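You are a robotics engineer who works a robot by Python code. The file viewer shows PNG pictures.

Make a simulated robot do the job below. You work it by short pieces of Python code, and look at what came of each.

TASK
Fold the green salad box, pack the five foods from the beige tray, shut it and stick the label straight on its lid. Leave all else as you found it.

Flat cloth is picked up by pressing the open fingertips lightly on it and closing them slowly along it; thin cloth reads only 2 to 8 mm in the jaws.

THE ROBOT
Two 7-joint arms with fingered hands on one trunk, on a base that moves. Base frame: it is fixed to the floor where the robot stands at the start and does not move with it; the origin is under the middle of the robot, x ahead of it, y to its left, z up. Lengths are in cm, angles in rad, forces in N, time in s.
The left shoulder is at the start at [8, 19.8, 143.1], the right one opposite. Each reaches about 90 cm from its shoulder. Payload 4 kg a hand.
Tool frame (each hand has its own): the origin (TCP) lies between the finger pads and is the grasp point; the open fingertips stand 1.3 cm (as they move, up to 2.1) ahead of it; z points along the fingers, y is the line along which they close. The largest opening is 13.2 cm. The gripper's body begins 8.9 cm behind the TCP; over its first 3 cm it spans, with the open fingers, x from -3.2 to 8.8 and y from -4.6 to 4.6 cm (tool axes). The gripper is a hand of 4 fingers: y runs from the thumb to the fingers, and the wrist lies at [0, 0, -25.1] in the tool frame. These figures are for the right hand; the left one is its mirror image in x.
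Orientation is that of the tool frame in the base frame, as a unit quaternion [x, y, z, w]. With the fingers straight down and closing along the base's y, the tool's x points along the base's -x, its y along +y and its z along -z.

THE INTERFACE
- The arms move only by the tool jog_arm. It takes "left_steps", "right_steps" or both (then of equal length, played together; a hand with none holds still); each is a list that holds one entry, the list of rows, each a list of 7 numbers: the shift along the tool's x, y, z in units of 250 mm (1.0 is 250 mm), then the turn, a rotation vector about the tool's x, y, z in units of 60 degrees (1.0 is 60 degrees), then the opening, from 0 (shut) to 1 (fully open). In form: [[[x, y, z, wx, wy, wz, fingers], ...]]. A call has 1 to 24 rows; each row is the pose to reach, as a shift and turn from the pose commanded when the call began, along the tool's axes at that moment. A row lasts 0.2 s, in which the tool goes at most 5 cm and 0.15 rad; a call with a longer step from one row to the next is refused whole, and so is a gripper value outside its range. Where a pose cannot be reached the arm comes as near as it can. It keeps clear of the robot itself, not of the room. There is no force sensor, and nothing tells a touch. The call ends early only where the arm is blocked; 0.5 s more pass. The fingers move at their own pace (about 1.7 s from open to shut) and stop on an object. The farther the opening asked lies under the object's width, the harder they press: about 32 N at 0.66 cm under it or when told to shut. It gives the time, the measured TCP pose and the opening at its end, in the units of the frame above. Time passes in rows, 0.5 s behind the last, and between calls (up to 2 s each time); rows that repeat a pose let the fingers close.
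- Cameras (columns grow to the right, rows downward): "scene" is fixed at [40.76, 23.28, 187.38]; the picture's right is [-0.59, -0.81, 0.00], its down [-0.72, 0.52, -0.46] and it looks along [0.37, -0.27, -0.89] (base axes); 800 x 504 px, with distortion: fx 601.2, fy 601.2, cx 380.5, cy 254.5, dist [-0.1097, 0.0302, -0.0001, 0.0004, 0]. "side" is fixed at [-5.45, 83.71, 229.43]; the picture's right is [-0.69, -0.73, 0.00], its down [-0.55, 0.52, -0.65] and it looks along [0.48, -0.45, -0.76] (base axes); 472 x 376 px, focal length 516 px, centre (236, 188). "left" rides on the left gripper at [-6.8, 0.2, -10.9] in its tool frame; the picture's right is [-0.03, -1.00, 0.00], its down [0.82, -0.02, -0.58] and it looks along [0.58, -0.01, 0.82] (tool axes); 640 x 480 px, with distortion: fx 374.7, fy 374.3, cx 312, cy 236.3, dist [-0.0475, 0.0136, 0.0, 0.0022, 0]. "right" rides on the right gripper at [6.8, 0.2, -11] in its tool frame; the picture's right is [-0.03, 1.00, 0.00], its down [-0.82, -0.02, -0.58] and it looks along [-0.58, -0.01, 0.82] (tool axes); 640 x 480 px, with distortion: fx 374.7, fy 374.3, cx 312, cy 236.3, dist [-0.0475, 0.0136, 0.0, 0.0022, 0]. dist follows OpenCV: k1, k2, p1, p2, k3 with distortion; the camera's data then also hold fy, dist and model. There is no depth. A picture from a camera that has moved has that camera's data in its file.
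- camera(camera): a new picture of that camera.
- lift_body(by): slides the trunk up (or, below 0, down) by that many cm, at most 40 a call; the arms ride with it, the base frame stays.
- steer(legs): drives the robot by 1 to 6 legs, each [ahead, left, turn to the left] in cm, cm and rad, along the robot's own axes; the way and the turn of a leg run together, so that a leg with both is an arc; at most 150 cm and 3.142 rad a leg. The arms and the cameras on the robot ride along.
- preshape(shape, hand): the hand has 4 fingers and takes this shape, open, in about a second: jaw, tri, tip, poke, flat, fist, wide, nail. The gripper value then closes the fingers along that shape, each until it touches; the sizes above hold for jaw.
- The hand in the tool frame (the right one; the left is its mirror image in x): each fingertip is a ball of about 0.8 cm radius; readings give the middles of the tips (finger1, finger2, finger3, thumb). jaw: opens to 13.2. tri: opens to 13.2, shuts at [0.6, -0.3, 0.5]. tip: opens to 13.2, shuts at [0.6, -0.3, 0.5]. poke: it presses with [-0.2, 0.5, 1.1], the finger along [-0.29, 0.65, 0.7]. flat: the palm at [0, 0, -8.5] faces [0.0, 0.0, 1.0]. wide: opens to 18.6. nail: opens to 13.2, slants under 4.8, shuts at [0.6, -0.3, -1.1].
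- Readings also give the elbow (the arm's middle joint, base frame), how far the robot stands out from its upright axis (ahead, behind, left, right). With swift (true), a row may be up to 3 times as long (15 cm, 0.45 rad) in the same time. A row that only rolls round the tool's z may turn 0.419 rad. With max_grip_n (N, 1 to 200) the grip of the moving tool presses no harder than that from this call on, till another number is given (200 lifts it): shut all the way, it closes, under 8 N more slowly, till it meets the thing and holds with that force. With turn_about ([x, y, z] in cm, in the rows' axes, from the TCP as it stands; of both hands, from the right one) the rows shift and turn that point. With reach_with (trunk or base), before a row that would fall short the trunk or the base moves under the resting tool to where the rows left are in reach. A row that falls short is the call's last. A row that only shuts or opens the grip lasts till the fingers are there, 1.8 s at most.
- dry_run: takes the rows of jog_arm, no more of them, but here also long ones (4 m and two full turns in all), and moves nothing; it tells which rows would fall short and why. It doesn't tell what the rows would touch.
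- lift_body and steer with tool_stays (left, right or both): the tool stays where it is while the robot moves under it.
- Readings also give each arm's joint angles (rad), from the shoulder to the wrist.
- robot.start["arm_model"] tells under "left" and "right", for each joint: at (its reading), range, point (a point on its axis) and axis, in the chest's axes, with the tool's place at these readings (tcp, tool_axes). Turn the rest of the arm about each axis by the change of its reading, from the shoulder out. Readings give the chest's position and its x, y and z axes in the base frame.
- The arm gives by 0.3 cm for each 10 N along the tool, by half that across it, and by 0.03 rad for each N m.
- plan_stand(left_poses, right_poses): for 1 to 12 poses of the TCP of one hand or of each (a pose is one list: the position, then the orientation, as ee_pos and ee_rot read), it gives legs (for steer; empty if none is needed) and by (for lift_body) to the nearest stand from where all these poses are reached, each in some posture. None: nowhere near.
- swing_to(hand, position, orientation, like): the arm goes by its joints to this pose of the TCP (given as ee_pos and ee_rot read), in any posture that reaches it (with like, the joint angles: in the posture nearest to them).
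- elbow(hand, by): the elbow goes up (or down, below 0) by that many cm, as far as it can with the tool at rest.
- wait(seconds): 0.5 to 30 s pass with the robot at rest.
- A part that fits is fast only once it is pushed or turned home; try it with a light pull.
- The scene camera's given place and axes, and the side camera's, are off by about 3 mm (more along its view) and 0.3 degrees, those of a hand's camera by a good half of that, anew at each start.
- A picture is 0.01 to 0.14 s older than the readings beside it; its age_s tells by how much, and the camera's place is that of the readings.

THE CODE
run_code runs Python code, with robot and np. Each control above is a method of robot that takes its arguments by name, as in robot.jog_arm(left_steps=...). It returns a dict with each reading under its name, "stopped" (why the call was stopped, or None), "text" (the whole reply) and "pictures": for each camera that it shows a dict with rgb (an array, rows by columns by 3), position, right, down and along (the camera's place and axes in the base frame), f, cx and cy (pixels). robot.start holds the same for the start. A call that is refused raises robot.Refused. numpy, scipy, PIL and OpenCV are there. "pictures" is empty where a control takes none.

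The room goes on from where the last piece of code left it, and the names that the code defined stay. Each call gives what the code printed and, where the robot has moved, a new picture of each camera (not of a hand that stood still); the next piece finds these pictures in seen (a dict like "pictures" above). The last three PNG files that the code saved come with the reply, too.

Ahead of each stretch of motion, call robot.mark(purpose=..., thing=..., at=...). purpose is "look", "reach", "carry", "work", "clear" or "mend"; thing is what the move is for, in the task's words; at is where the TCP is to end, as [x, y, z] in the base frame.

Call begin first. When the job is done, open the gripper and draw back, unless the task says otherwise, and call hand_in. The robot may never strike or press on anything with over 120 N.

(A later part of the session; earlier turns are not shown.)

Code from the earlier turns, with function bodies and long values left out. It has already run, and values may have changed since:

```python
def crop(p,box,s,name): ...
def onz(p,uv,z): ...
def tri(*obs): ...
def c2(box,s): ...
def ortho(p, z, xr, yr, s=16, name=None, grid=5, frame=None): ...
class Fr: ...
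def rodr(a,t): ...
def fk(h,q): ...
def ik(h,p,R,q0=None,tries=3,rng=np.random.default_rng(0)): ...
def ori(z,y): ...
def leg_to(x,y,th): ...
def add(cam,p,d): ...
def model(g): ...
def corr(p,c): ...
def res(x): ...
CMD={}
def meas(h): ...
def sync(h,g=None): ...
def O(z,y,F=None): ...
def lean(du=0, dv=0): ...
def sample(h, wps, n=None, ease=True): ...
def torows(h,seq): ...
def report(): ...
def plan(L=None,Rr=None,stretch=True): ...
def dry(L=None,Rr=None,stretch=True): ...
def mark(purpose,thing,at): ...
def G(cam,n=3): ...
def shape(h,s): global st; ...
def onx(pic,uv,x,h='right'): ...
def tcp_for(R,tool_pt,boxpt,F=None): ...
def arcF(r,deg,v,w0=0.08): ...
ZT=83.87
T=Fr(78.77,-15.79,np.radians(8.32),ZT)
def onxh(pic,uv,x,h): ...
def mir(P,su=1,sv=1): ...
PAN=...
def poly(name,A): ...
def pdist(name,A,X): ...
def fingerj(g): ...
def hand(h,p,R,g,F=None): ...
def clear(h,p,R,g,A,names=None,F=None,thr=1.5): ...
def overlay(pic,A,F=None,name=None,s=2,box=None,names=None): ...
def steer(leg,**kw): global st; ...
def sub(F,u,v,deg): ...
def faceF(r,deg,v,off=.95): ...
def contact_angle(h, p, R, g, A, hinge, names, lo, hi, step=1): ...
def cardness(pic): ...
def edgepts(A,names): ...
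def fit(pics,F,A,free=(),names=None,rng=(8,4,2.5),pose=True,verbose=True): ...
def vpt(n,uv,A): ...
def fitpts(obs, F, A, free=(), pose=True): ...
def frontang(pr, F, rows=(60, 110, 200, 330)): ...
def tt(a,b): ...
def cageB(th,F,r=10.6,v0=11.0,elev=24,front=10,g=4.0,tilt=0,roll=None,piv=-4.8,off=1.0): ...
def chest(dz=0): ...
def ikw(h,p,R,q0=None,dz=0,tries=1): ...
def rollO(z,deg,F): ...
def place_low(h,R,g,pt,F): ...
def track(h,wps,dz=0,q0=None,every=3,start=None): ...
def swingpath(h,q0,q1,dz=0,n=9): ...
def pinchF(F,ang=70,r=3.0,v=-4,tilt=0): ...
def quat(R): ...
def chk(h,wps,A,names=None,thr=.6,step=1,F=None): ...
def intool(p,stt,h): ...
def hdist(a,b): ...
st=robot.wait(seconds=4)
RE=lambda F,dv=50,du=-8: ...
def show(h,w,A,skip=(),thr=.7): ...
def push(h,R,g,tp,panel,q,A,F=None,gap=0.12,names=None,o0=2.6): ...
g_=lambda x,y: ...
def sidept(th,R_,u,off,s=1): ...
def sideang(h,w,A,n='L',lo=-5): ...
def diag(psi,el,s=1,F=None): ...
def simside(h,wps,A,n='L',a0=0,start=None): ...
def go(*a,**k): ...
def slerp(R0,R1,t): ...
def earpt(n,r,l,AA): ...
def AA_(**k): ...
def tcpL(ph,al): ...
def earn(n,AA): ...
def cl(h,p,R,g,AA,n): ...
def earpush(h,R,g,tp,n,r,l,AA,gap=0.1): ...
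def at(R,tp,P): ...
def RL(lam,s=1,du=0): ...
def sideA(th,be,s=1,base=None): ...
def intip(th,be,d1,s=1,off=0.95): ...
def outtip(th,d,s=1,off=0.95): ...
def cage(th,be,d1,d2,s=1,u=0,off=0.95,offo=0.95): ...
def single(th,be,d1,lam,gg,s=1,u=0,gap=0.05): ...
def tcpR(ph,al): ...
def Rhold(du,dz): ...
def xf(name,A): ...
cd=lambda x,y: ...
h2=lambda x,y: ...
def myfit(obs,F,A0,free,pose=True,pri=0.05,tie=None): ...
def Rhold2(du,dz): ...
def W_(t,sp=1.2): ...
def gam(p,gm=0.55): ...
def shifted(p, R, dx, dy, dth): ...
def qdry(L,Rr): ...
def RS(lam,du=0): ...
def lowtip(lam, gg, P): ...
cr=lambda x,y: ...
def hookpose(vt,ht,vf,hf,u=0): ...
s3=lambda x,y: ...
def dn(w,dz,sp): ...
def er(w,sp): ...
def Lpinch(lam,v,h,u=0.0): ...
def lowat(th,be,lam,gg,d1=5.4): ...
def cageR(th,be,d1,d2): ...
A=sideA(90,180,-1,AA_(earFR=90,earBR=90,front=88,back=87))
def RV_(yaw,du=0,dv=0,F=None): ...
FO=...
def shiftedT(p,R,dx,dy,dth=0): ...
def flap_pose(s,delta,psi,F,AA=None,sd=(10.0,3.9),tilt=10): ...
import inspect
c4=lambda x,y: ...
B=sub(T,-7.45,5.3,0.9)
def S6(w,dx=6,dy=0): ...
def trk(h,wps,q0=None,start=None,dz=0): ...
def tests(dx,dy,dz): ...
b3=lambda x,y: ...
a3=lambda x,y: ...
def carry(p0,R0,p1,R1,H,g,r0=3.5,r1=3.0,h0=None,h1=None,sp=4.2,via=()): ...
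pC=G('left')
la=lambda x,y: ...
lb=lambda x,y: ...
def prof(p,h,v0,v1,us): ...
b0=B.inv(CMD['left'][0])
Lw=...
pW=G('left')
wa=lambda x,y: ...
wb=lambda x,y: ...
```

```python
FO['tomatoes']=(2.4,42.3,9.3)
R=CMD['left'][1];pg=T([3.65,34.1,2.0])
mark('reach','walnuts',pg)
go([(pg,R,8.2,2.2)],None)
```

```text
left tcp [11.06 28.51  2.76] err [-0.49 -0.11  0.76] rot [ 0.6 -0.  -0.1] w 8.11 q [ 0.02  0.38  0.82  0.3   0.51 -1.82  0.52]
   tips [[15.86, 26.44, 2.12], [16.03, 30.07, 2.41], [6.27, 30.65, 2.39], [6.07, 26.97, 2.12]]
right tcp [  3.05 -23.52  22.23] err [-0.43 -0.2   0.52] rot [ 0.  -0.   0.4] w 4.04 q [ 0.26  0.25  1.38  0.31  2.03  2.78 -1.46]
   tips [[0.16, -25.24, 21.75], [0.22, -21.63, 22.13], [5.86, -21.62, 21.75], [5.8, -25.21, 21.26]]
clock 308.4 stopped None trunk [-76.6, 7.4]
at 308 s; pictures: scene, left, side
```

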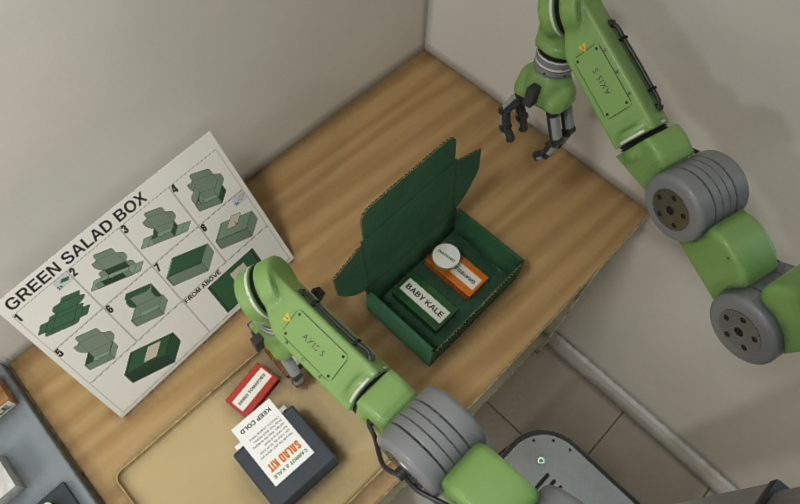

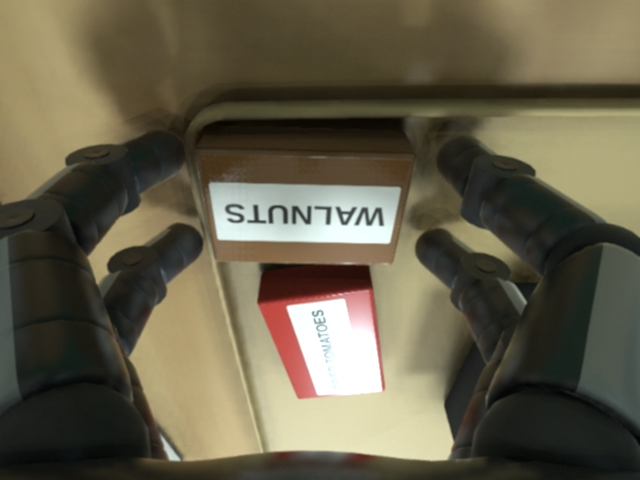

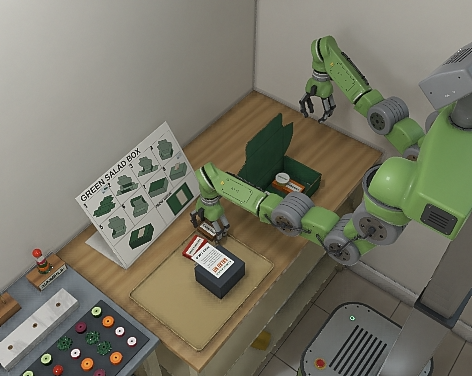

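```python
R=RV_(87.7,0,-1.5);pg=T([3.75,34.1,1.68])
go([(pg,R,7.4,-1),(pg,R,0,-2)],None,max_grip_n=12)
```

```text
left tcp [11.33 28.48  2.58] err [-0.32 -0.14  0.9 ] rot [ 0.5 -0.6  0.1] w 6.08 q [ 0.03  0.39  0.81  0.3   0.53 -1.8   0.5 ]
   tips [[15.6, 26.43, 2.07], [15.67, 30.11, 2.2], [7.74, 30.47, 2.12], [7.67, 26.75, 2.0]]
right tcp [  3.   -23.54  22.23] err [-0.48 -0.22  0.52] rot [ 0.1 -0.1  0.4] w 4.04 q [ 0.26  0.25  1.38  0.31  2.03  2.78 -1.46]
   tips [[0.11, -25.26, 21.74], [0.17, -21.65, 22.13], [5.81, -21.64, 21.76], [5.75, -25.23, 21.26]]
clock 310.1 stopped None trunk [-76.6, 7.4]
at 310 s; pictures: scene, left, side
```

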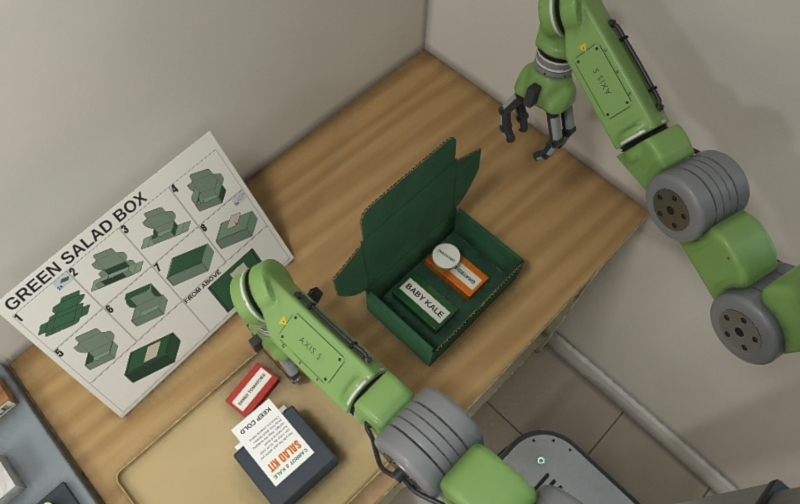

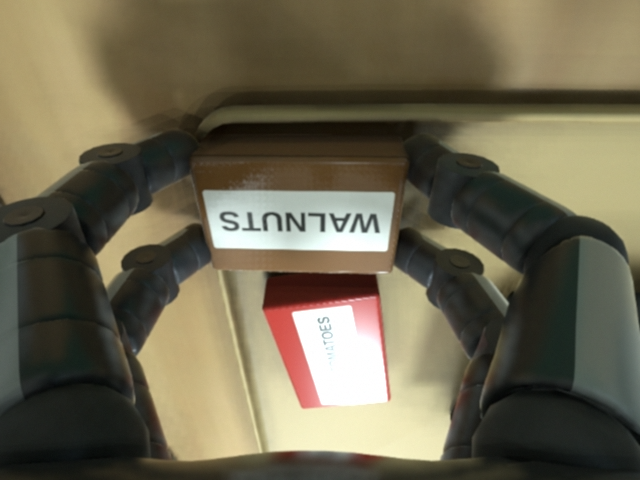

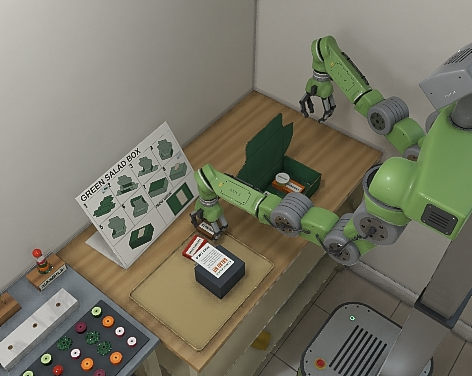

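```python
a=T.inv(CMD['left'][0]);R=CMD['left'][1]
mark('carry','walnuts',B([3.2,3.8,4.6]))
go([(T([a[0]-.3,a[1]+.1,3.5]),R,0,1.8),(T([a[0]-.6,a[1]+.3,6.5]),R,0,3)],None)
```

```text
left tcp [10.73 28.73  7.1 ] err [-0.33 -0.2   0.6 ] rot [ 0.3 -0.3 -0.1] w 6.06 q [ 0.04  0.32  0.97  0.34  0.62 -1.98  0.58]
   tips [[14.91, 26.68, 6.51], [15.08, 30.34, 6.69], [7.15, 30.73, 6.66], [7.07, 27.01, 6.55]]
right tcp [  3.05 -23.52  22.22] err [-0.43 -0.2   0.51] rot [ 0.2 -0.1  0.4] w 4.04 q [ 0.26  0.25  1.38  0.3   2.03  2.78 -1.46]
   tips [[0.16, -25.24, 21.73], [0.22, -21.63, 22.12], [5.86, -21.62, 21.74], [5.8, -25.21, 21.24]]
clock 311.1 stopped None trunk [-76.6, 7.4]
at 311 s; pictures: scene, left, side
```

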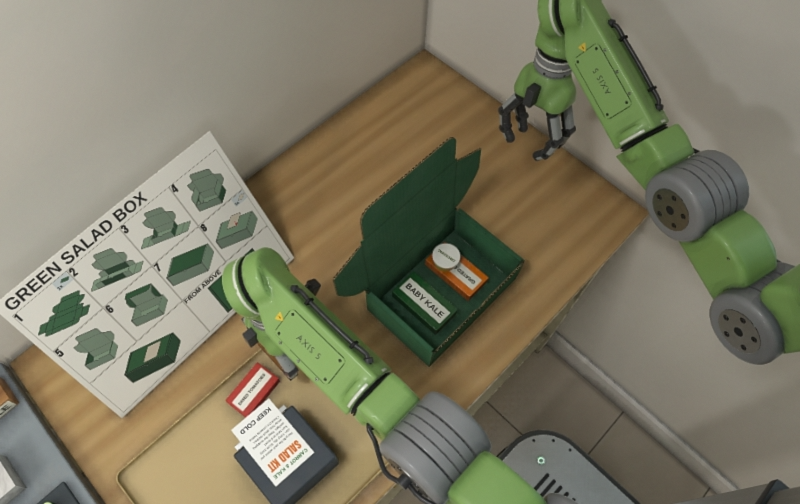

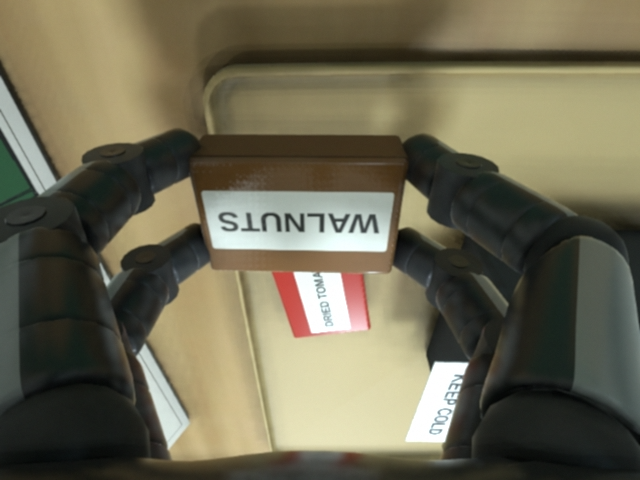

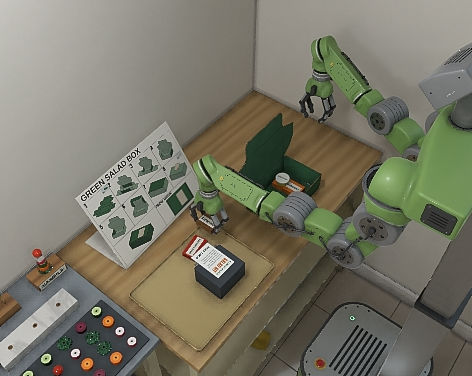

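```python
R1=RV_(0,-2,0,B);p1=B([3.3,4.25,4.15])
Lw=[(T([1,35,11]),RV_(87,0,-1.5),0,3.5),(T([-4.5,32,12.8]),RV_(78,0,-1.5),0,3.8),(B([-1.2,16,12.8]),RV_(40,-1,-1),0,3.8),(B([1.5,7,12.8]),RV_(6,-2,0),0,3.8),(B([3.1,4.5,11.3]),R1,0,3.2),(B([3.3,4.25,5.8]),R1,0,3),(p1,R1,0,1.6)]
r=qdry(Lw,None);print(r,len(sample('left',Lw)))
sv=CMD['left'][2];CMD['left'][2]=6.3;chk('left',[w[:2]+(6.3,)+w[3:] for w in Lw],A,thr=1.0);CMD['left'][2]=sv
print(clear('left',p1,R1,7.6,A))
if r.startswith('every'):
    mark('carry','walnuts',p1); go(Lw,None)
```

```text
every row is in reach 17
16 [3.3 4.3 4.2] {'tuck': (0.97, 'wrist')}
{'tuck': (0.97, 'wrist'), 'earBL': (1.25, 'T1.4'), 'topL': (1.07, 'T1.4'), 'inL': (1.0, 'T2.0')}
left tcp [2.93 3.86 4.6 ] err [-0.37 -0.39  0.45] rot [ 0.2  0.  -0.3] w 6.06 q [-0.46  0.18  0.94  0.54  0.64 -1.99 -0.44]
   tips [[1.11, -0.41, 3.98], [4.77, -0.39, 4.17], [4.74, 7.55, 4.18], [1.02, 7.44, 4.07]]
right tcp [  3.01 -23.58  22.22] err [-0.47 -0.27  0.51] rot [ 0.1 -0.1  0.4] w 4.04 q [ 0.26  0.25  1.38  0.31  2.03  2.78 -1.46]
   tips [[0.12, -25.3, 21.73], [0.18, -21.69, 22.12], [5.82, -21.68, 21.75], [5.76, -25.28, 21.25]]
clock 315.0 stopped None trunk [-76.6, 7.4]
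at 315 s; pictures: scene, left, side
```

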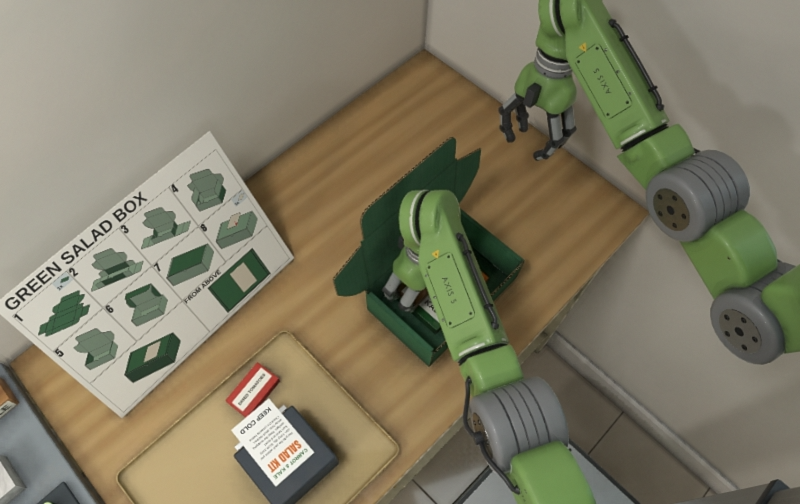

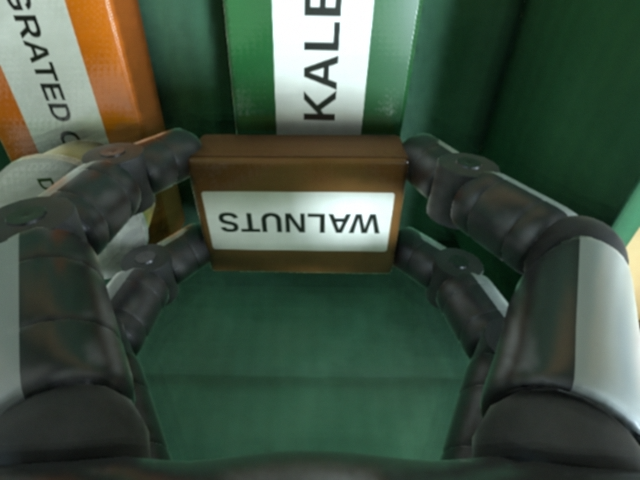

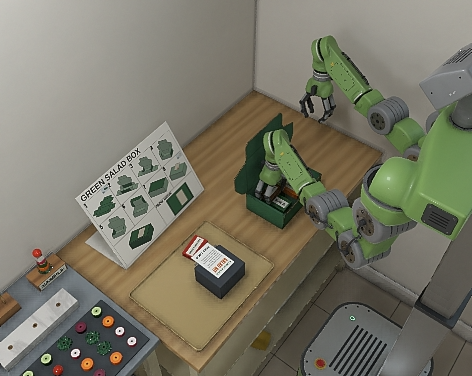

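```python
u,v,yw=FO['tomatoes'];R=RV_(yw,3,0);R0=CMD['left'][1];b0=B.inv(CMD['left'][0])
pg=T([u+.35+.3,v+.2,1.6])
Lw=[(B([b0[0],b0[1]+.1,5.5]),R0,7.4,-1),(B([b0[0]-.4,b0[1]+.1,9.5]),R0,7.4,3.5),(B([1.2,b0[1]+3,12.2]),RV_(2,-2),7.8,4),(B([1.2,21,12.8]),RV_(5,0,0),8.6,4.2),(T([1.5,39,12.8]),RV_(yw,2,0),9.6,4),(T([u+.8,v,11]),R,9.7,3.5),(T([u+.7,v+.2,4.5]),R,9.7,3.2),(pg,R,9.7,2)]
sv=CMD['left'][2];CMD['left'][2]=7.4
r=qdry(Lw,None);print(r,len(sample('left',Lw)));chk('left',Lw,A,thr=1.0)
LC=np.array([[-13.95,41.65],[-2.49,41.24],[-2.23,48.9],[-13.75,49.35]])
def labdist(h,p,R,g):
    X,r_,lab=hand(h,p,R,g,T);a_=np.linspace(0,1,24)[:,None,None];b_=np.linspace(0,1,16)[None,:,None]
    Q=((LC[0]*(1-a_)+LC[1]*a_)*(1-b_)+(LC[3]*(1-a_)+LC[2]*a_)*b_).reshape(-1,2);Q=np.c_[Q,np.full(len(Q),7.98)]
    D=np.linalg.norm(X[:,None]-Q[None],axis=2).min(1)-r_;return round(float(D.min()),2),lab[D.argmin()]
print([labdist('left',p+T.d([-.35,-.15,.6]),R_,g) for p,R_,g in sample('left',Lw)][-8:]);CMD['left'][2]=sv
```

```text
every row is in reach 15
[(5.99, 'T3.0'), (4.47, 'T3.0'), (4.22, 'T3.0'), (3.58, 'T3.0'), (2.12, 'T3.0'), (1.5, 'T2.2'), (1.53, 'T1.4'), (1.65, 'T0.8')]
at 315 s; pictures: scene, side
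```

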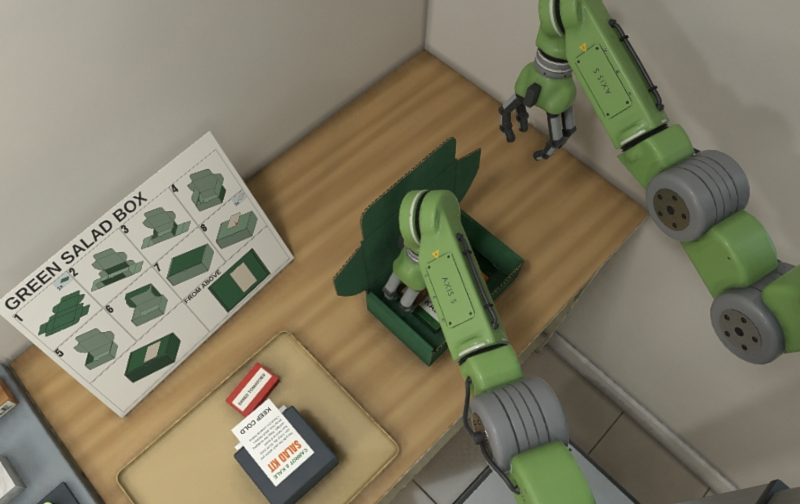

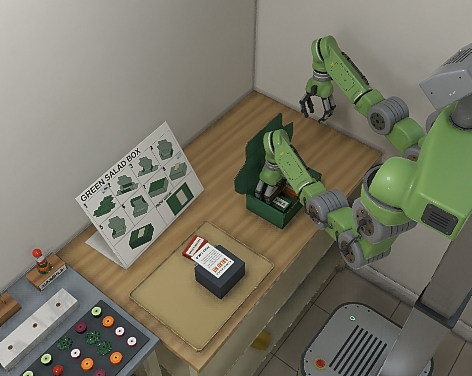

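```python
mark('clear','walnuts',B([b0[0],b0[1],9.5]))
go([(None,None,7.4,-1)],None,rep=False)
mark('reach','dried tomatoes',pg); go(Lw,None); print(T.inv(meas('left')[0]))
pT=G('left')
```

```text
left tcp [10.85 37.31  2.3 ] err [-0.24  0.28  0.7 ] rot [ 0.5 -0.4 -0.1] w 9.53 q [ 0.2   0.53  0.56  0.45  0.6  -1.91 -0.99]
   tips [[9.92, 31.54, 1.82], [13.39, 32.1, 1.63], [11.83, 43.12, 1.74], [8.11, 42.53, 2.01]]
right tcp [  3.03 -23.35  22.28] err [-0.45 -0.04  0.57] rot [ 0.  -0.   0.4] w 4.04 q [ 0.26  0.24  1.38  0.31  2.03  2.78 -1.46]
   tips [[0.14, -25.08, 21.8], [0.2, -21.47, 22.18], [5.84, -21.45, 21.8], [5.78, -25.05, 21.31]]
clock 320.6 stopped None trunk [-76.6, 7.4]
[ 2.809 42.774  2.3  ]
at 321 s; pictures: scene, left, side
```

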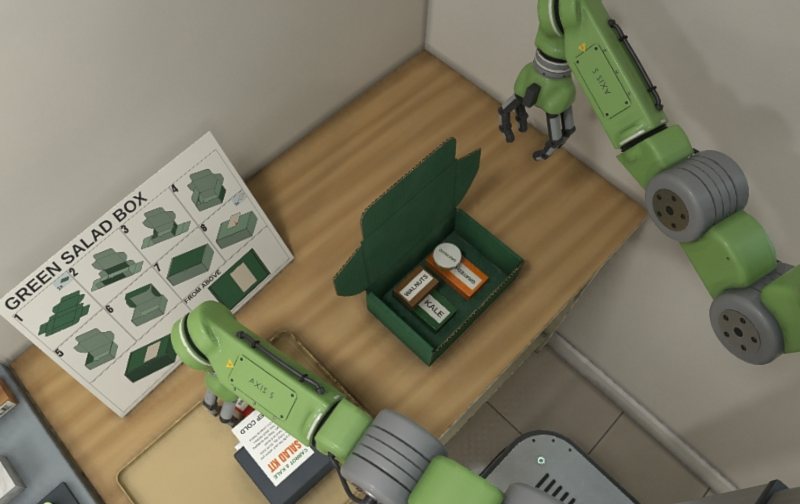

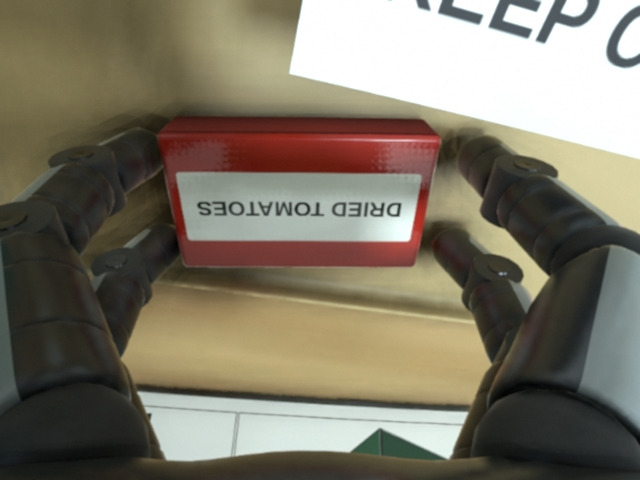

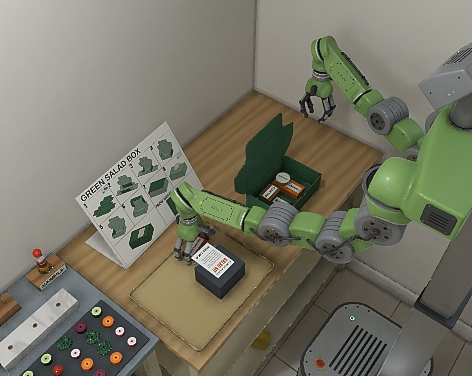

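```python
R=CMD['left'][1];pg=CMD['left'][0]+T.d([0,-.3,-.12])
go([(pg,R,8.8,-1),(pg,R,0,-2)],None,rep=False,max_grip_n=12)
w=st['left_gripper_width'];print(w,T.inv(meas('left')[0]))
a=T.inv(pg);R1=RV_(0,3,0,B);p1=B([-2.05,-0.3,3.8])
Lw=[(T([a[0]+.2,a[1],4]),R,0,2.4),(T([a[0]+.3,a[1]-.3,10.3]),R,0,3.4),(T([1.8,38.5,12.8]),RV_(8,3),0,3.8),(B([0.5,21,12.8]),RV_(4,3),0,4),(B([-1.8,3,12.8]),R1,0,4),(B([-2.05,0,11.3]),R1,0,3.2),(B([-2.05,-.3,5.4]),R1,0,3),(p1,R1,0,1.6)]
r=qdry(Lw,None);print(r,len(sample('left',Lw)))
sv=CMD['left'][2];CMD['left'][2]=8;chk('left',[x[:2]+(8,)+x[3:] for x in Lw],A,thr=1.0);CMD['left'][2]=sv
if 7.3<w<8.6 and r.startswith('every'):
    mark('carry','dried tomatoes',p1); go(Lw,None)
```

```text
8.0 [ 2.957 42.338  2.08 ]
every row is in reach 17
left tcp [-2.53 -0.46  4.27] err [-0.48 -0.16  0.47] rot [ 0.7 -0.5 -0.1] w 7.95 q [-0.57  0.13  1.02  0.48  0.71 -2.06 -0.28]
   tips [[-4.43, -5.21, 3.66], [-0.77, -5.26, 3.68], [-0.74, 4.35, 3.6], [-4.48, 4.27, 3.9]]
right tcp [  3.   -23.55  22.16] err [-0.47 -0.23  0.45] rot [ 0.1 -0.1  0.4] w 4.04 q [ 0.26  0.25  1.38  0.31  2.03  2.78 -1.46]
   tips [[0.12, -25.27, 21.67], [0.18, -21.66, 22.06], [5.82, -21.65, 21.69], [5.76, -25.25, 21.19]]
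clock 325.4 stopped None trunk [-76.6, 7.4]
at 325 s; pictures: scene, left, side
```

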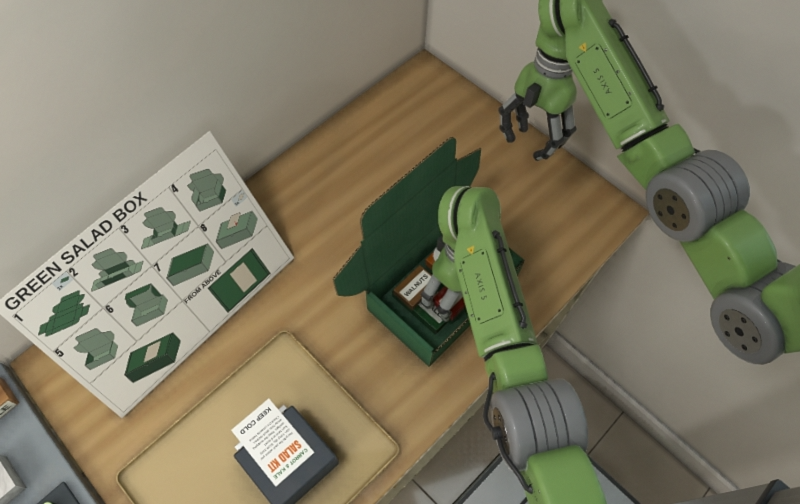

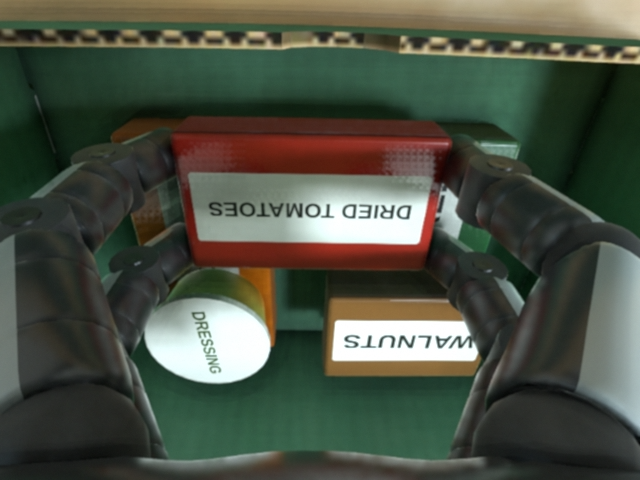

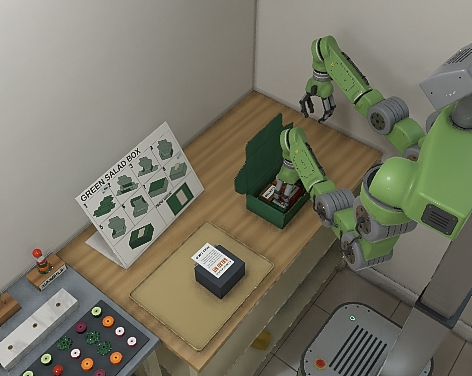

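```python
pF=G('left');pR=G('right');pS=G('scene');pD=G('side')
for n,q,h in[('front top inner',(100,47),7.55),('fti',(200,47),7.55),('fti',(520,59),7.55),('fti',(620,63),7.55),('front top outer',(200,31),7.55),('notch',(283,40),7.5),('notch',(400,45),7.5),('floor back',(300,330),.15),('slot',(36,97),.15),('slot',(54,152),.15),('floor L',(603,90),.15),('floor L',(566,180),.15),('tom',(172,134),4.3),('tom',(453,139),4.3),('tom',(424,269),4.3),('carrot fr',(112,135),2.1),('kale fr',(520,143),2.35)]:
    print(n,B.inv(onz(pF,q,ZT+h)).round(2))
overlay(pF,A,B,'/tmp/a.png',1.5)
overlay(pR,A,B,'/tmp/b.png',3,(180,140,460,460))
```

```text
front top inner [-8.2  -4.79  7.55]
fti [-8.21 -2.86  7.55]
fti [-8.17  3.39  7.55]
fti [-8.18  5.45  7.55]
front top outer [-8.49 -2.82  7.55]
notch [-8.36 -1.27  7.5 ]
notch [-8.33  0.99  7.5 ]
floor back [ 7.38 -0.91  0.15]
slot [ -5.57 -11.58   0.15]
slot [ -3.28 -11.62   0.15]
floor L [-6.34 11.09  0.15]
floor L [-2.4  11.1   0.15]
tom [-5.45 -4.84  4.3 ]
tom [-5.47  3.74  4.3 ]
tom [-0.42  3.79  4.3 ]
carrot fr [-4.68 -7.85  2.1 ]
kale fr [-4.78  7.06  2.35]
at 325 s; pictures: a.png, b.png
```

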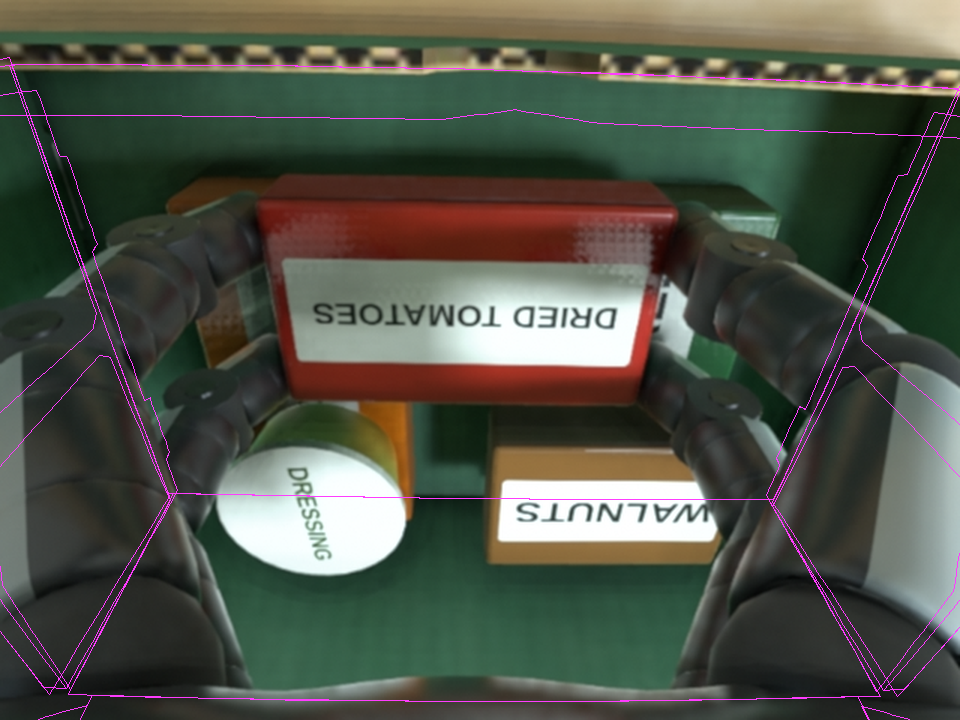

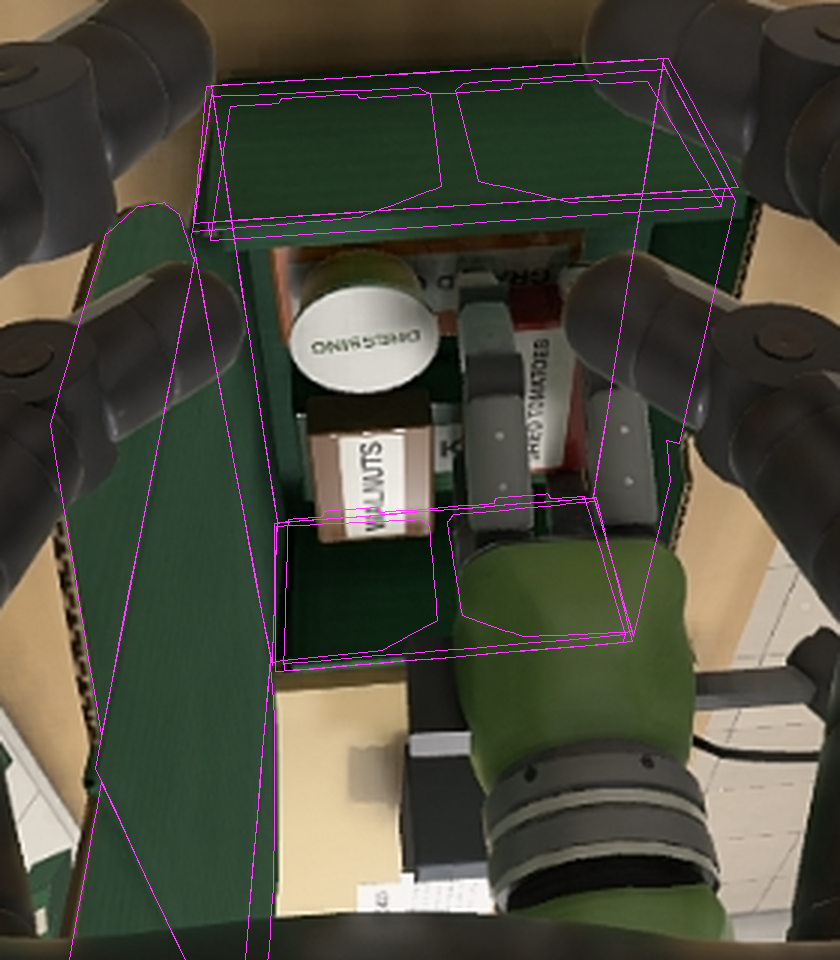

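```python
B=sub(B,-0.25,0.0,0)
A.update(front=87,back=88,lid=-2,outL=89,outR=88)
TILT=7
def fp(s,d,ps,back=0,AA=None):
    p,R=flap_pose(s,d,ps,B,AA=AA,tilt=TILT);return p-back*R[:,2],R
pl,Rl=fp(1,0,-2,6.3);prr,Rrr=fp(-1,0,-2,6.3)
R0=CMD['left'][1];b0=B.inv(CMD['left'][0]);print(B.inv(pl),B.inv(prr))
Lw=[(B([b0[0],b0[1],5.2]),R0,9.2,-1),(B([b0[0],b0[1]+.2,10]),R0,9.2,3.5),(B([-1.5,4,16]),slerp(R0,Rl,.25),7,4),(B([1.0,13,23.5]),slerp(R0,Rl,.75),4.6,4),(B([4.5,16,25]),slerp(R0,Rl,.95),4.4,3.5),(pl,Rl,4.4,3)]
Rw=[(None,None,4.2,-9),(B([4.5,-20,25]),Rrr,4.4,-3),(prr,Rrr,4.4,-3)]
sv=CMD['left'][2];CMD['left'][2]=9.2
print(len(sample('left',Lw)),qdry(Lw,Rw));chk('left',Lw,A,thr=1.2);chk('right',Rw,A,thr=1.2);CMD['left'][2]=sv
```

```text
[ 8.98  15.829 24.304] [  8.98  -15.829  24.304]
15 every row is in reach
at 325 s; pictures: scene, side
```

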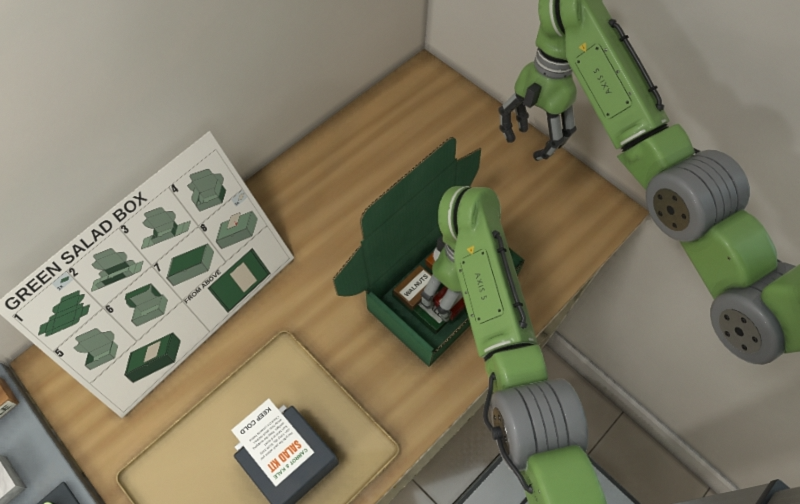

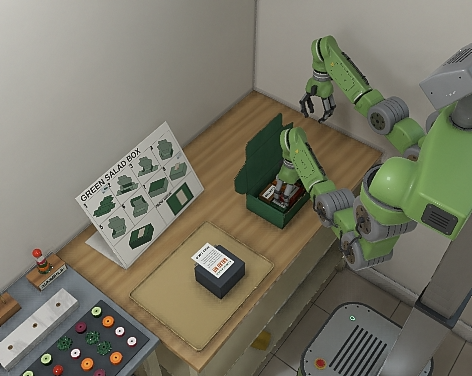

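```python
mark('clear','dried tomatoes',B([b0[0],b0[1],10]))
go([(None,None,9.2,-1)],None,rep=False)
mark('reach','dust flaps of the salad box',pl); go(Lw,Rw)
pL=G('left');pR=G('right');pS=G('scene');pD=G('side')
overlay(pL,A,B,'/tmp/a.png',1.5,names=['lid','dustL','tuck','back','topL']);overlay(pR,A,B,'/tmp/b.png',1.5,names=['lid','dustR','tuck','back','topR'])
```

```text
left tcp [ 8.74 15.47 24.59] err [-0.24 -0.35  0.29] rot [ 0.6  0.2 -0.2] w 4.42 q [-0.14  0.45  1.2   0.32  1.29 -2.7  -1.77]
   tips [[5.7, 17.23, 24.15], [5.7, 13.62, 24.48], [11.71, 13.63, 24.13], [11.68, 17.31, 23.6]]
right tcp [  8.69 -16.02  24.71] err [-0.29 -0.19  0.41] rot [ 0.1 -0.1  0.3] w 4.37 q [ 0.1   0.48  1.18  0.28  2.09  2.74 -1.26]
   tips [[5.63, -17.75, 24.15], [5.62, -14.17, 24.62], [11.61, -14.06, 24.29], [11.66, -17.77, 23.73]]
clock 330.9 stopped None trunk [-76.6, 7.4]
at 331 s; pictures: scene, right, left, side, a.png, b.png
```

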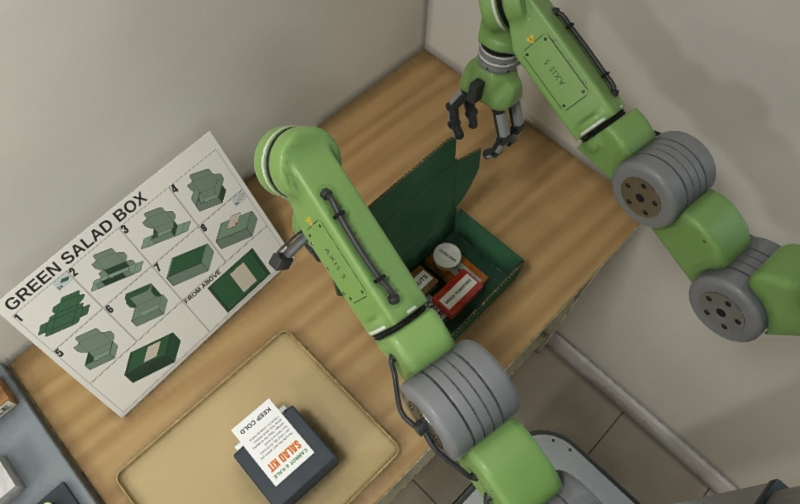

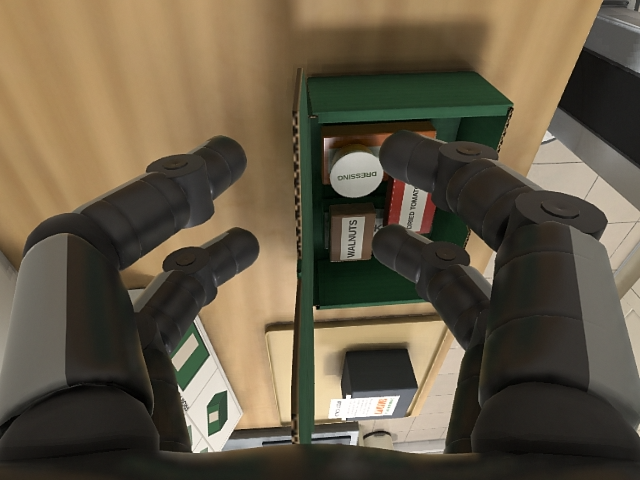

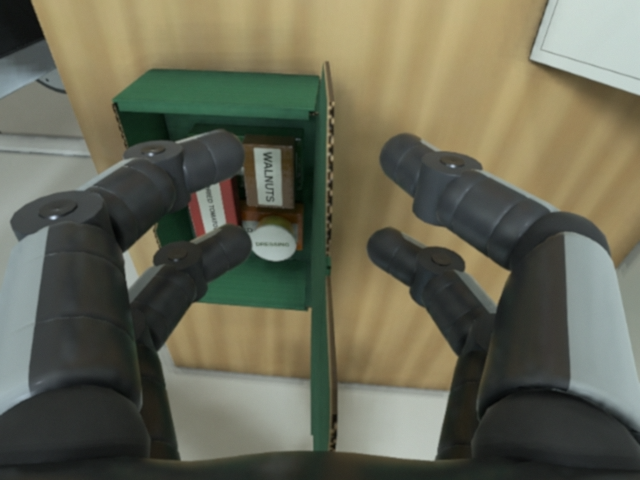

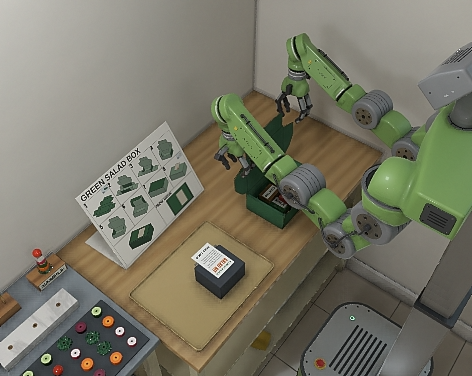

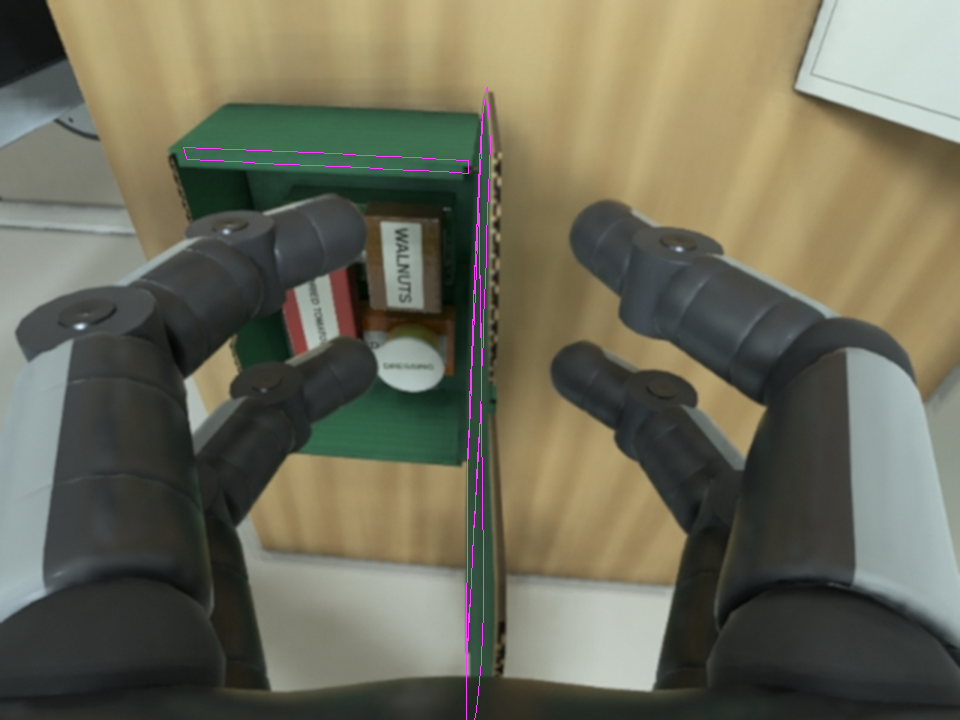

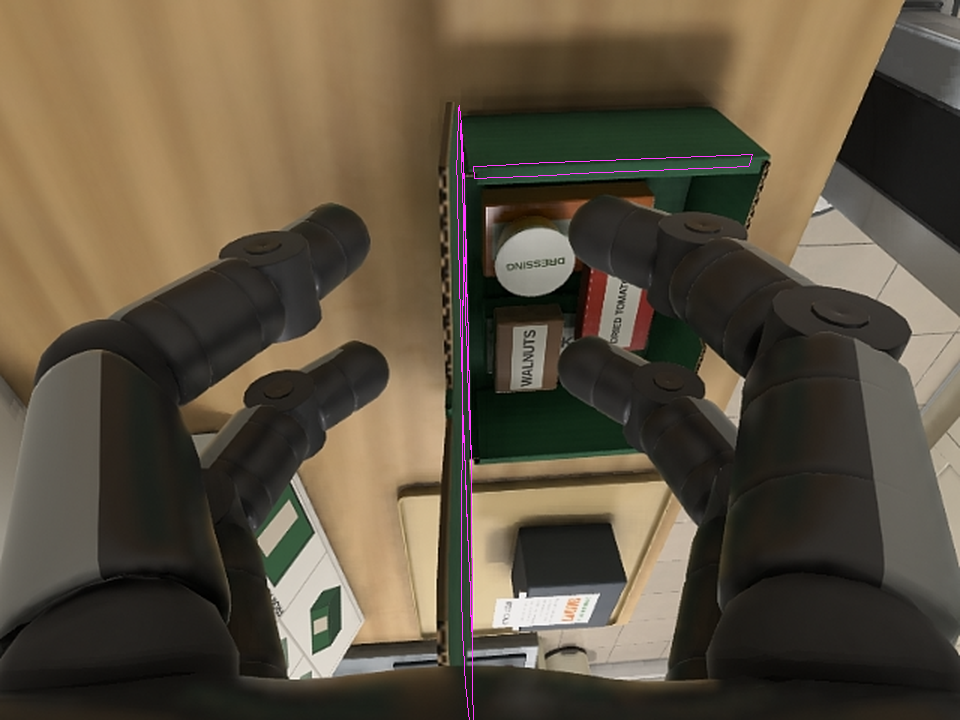

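```python
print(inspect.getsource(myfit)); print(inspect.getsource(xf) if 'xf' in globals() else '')
for k in ['outL','topL','inL','front','back']: print(k,PAN[k])
crop(pL,(90,50,360,330),4,'/tmp/a.png');crop(pR,(270,50,540,330),4,'/tmp/b.png')
```

```text
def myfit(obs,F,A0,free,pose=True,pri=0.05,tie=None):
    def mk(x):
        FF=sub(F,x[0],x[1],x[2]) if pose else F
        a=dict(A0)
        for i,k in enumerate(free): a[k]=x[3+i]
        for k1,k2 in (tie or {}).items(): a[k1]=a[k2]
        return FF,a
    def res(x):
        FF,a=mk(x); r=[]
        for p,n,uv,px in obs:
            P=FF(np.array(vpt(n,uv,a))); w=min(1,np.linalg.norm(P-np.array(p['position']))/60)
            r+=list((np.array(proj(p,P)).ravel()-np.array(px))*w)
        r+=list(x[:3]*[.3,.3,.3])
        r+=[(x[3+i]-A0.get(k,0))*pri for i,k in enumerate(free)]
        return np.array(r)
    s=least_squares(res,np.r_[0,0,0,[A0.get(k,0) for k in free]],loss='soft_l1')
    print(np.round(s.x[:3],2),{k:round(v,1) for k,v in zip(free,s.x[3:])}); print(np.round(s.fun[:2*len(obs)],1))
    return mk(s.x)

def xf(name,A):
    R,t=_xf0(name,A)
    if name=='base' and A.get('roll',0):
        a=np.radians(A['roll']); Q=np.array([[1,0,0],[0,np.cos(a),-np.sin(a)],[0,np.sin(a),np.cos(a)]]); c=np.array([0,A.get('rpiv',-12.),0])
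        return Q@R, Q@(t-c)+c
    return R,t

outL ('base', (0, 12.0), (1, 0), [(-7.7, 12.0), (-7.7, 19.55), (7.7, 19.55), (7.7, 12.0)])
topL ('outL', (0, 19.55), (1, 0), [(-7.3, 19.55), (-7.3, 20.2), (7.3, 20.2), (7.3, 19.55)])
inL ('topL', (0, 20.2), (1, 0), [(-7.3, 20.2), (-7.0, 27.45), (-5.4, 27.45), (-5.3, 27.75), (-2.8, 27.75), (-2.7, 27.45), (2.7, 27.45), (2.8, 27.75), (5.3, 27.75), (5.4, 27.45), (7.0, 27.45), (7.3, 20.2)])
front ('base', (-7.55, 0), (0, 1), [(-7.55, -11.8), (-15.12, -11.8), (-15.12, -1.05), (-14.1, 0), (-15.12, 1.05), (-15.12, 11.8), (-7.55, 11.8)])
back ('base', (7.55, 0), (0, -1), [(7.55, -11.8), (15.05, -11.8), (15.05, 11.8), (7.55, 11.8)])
at 331 s; pictures: a.png, b.png
```

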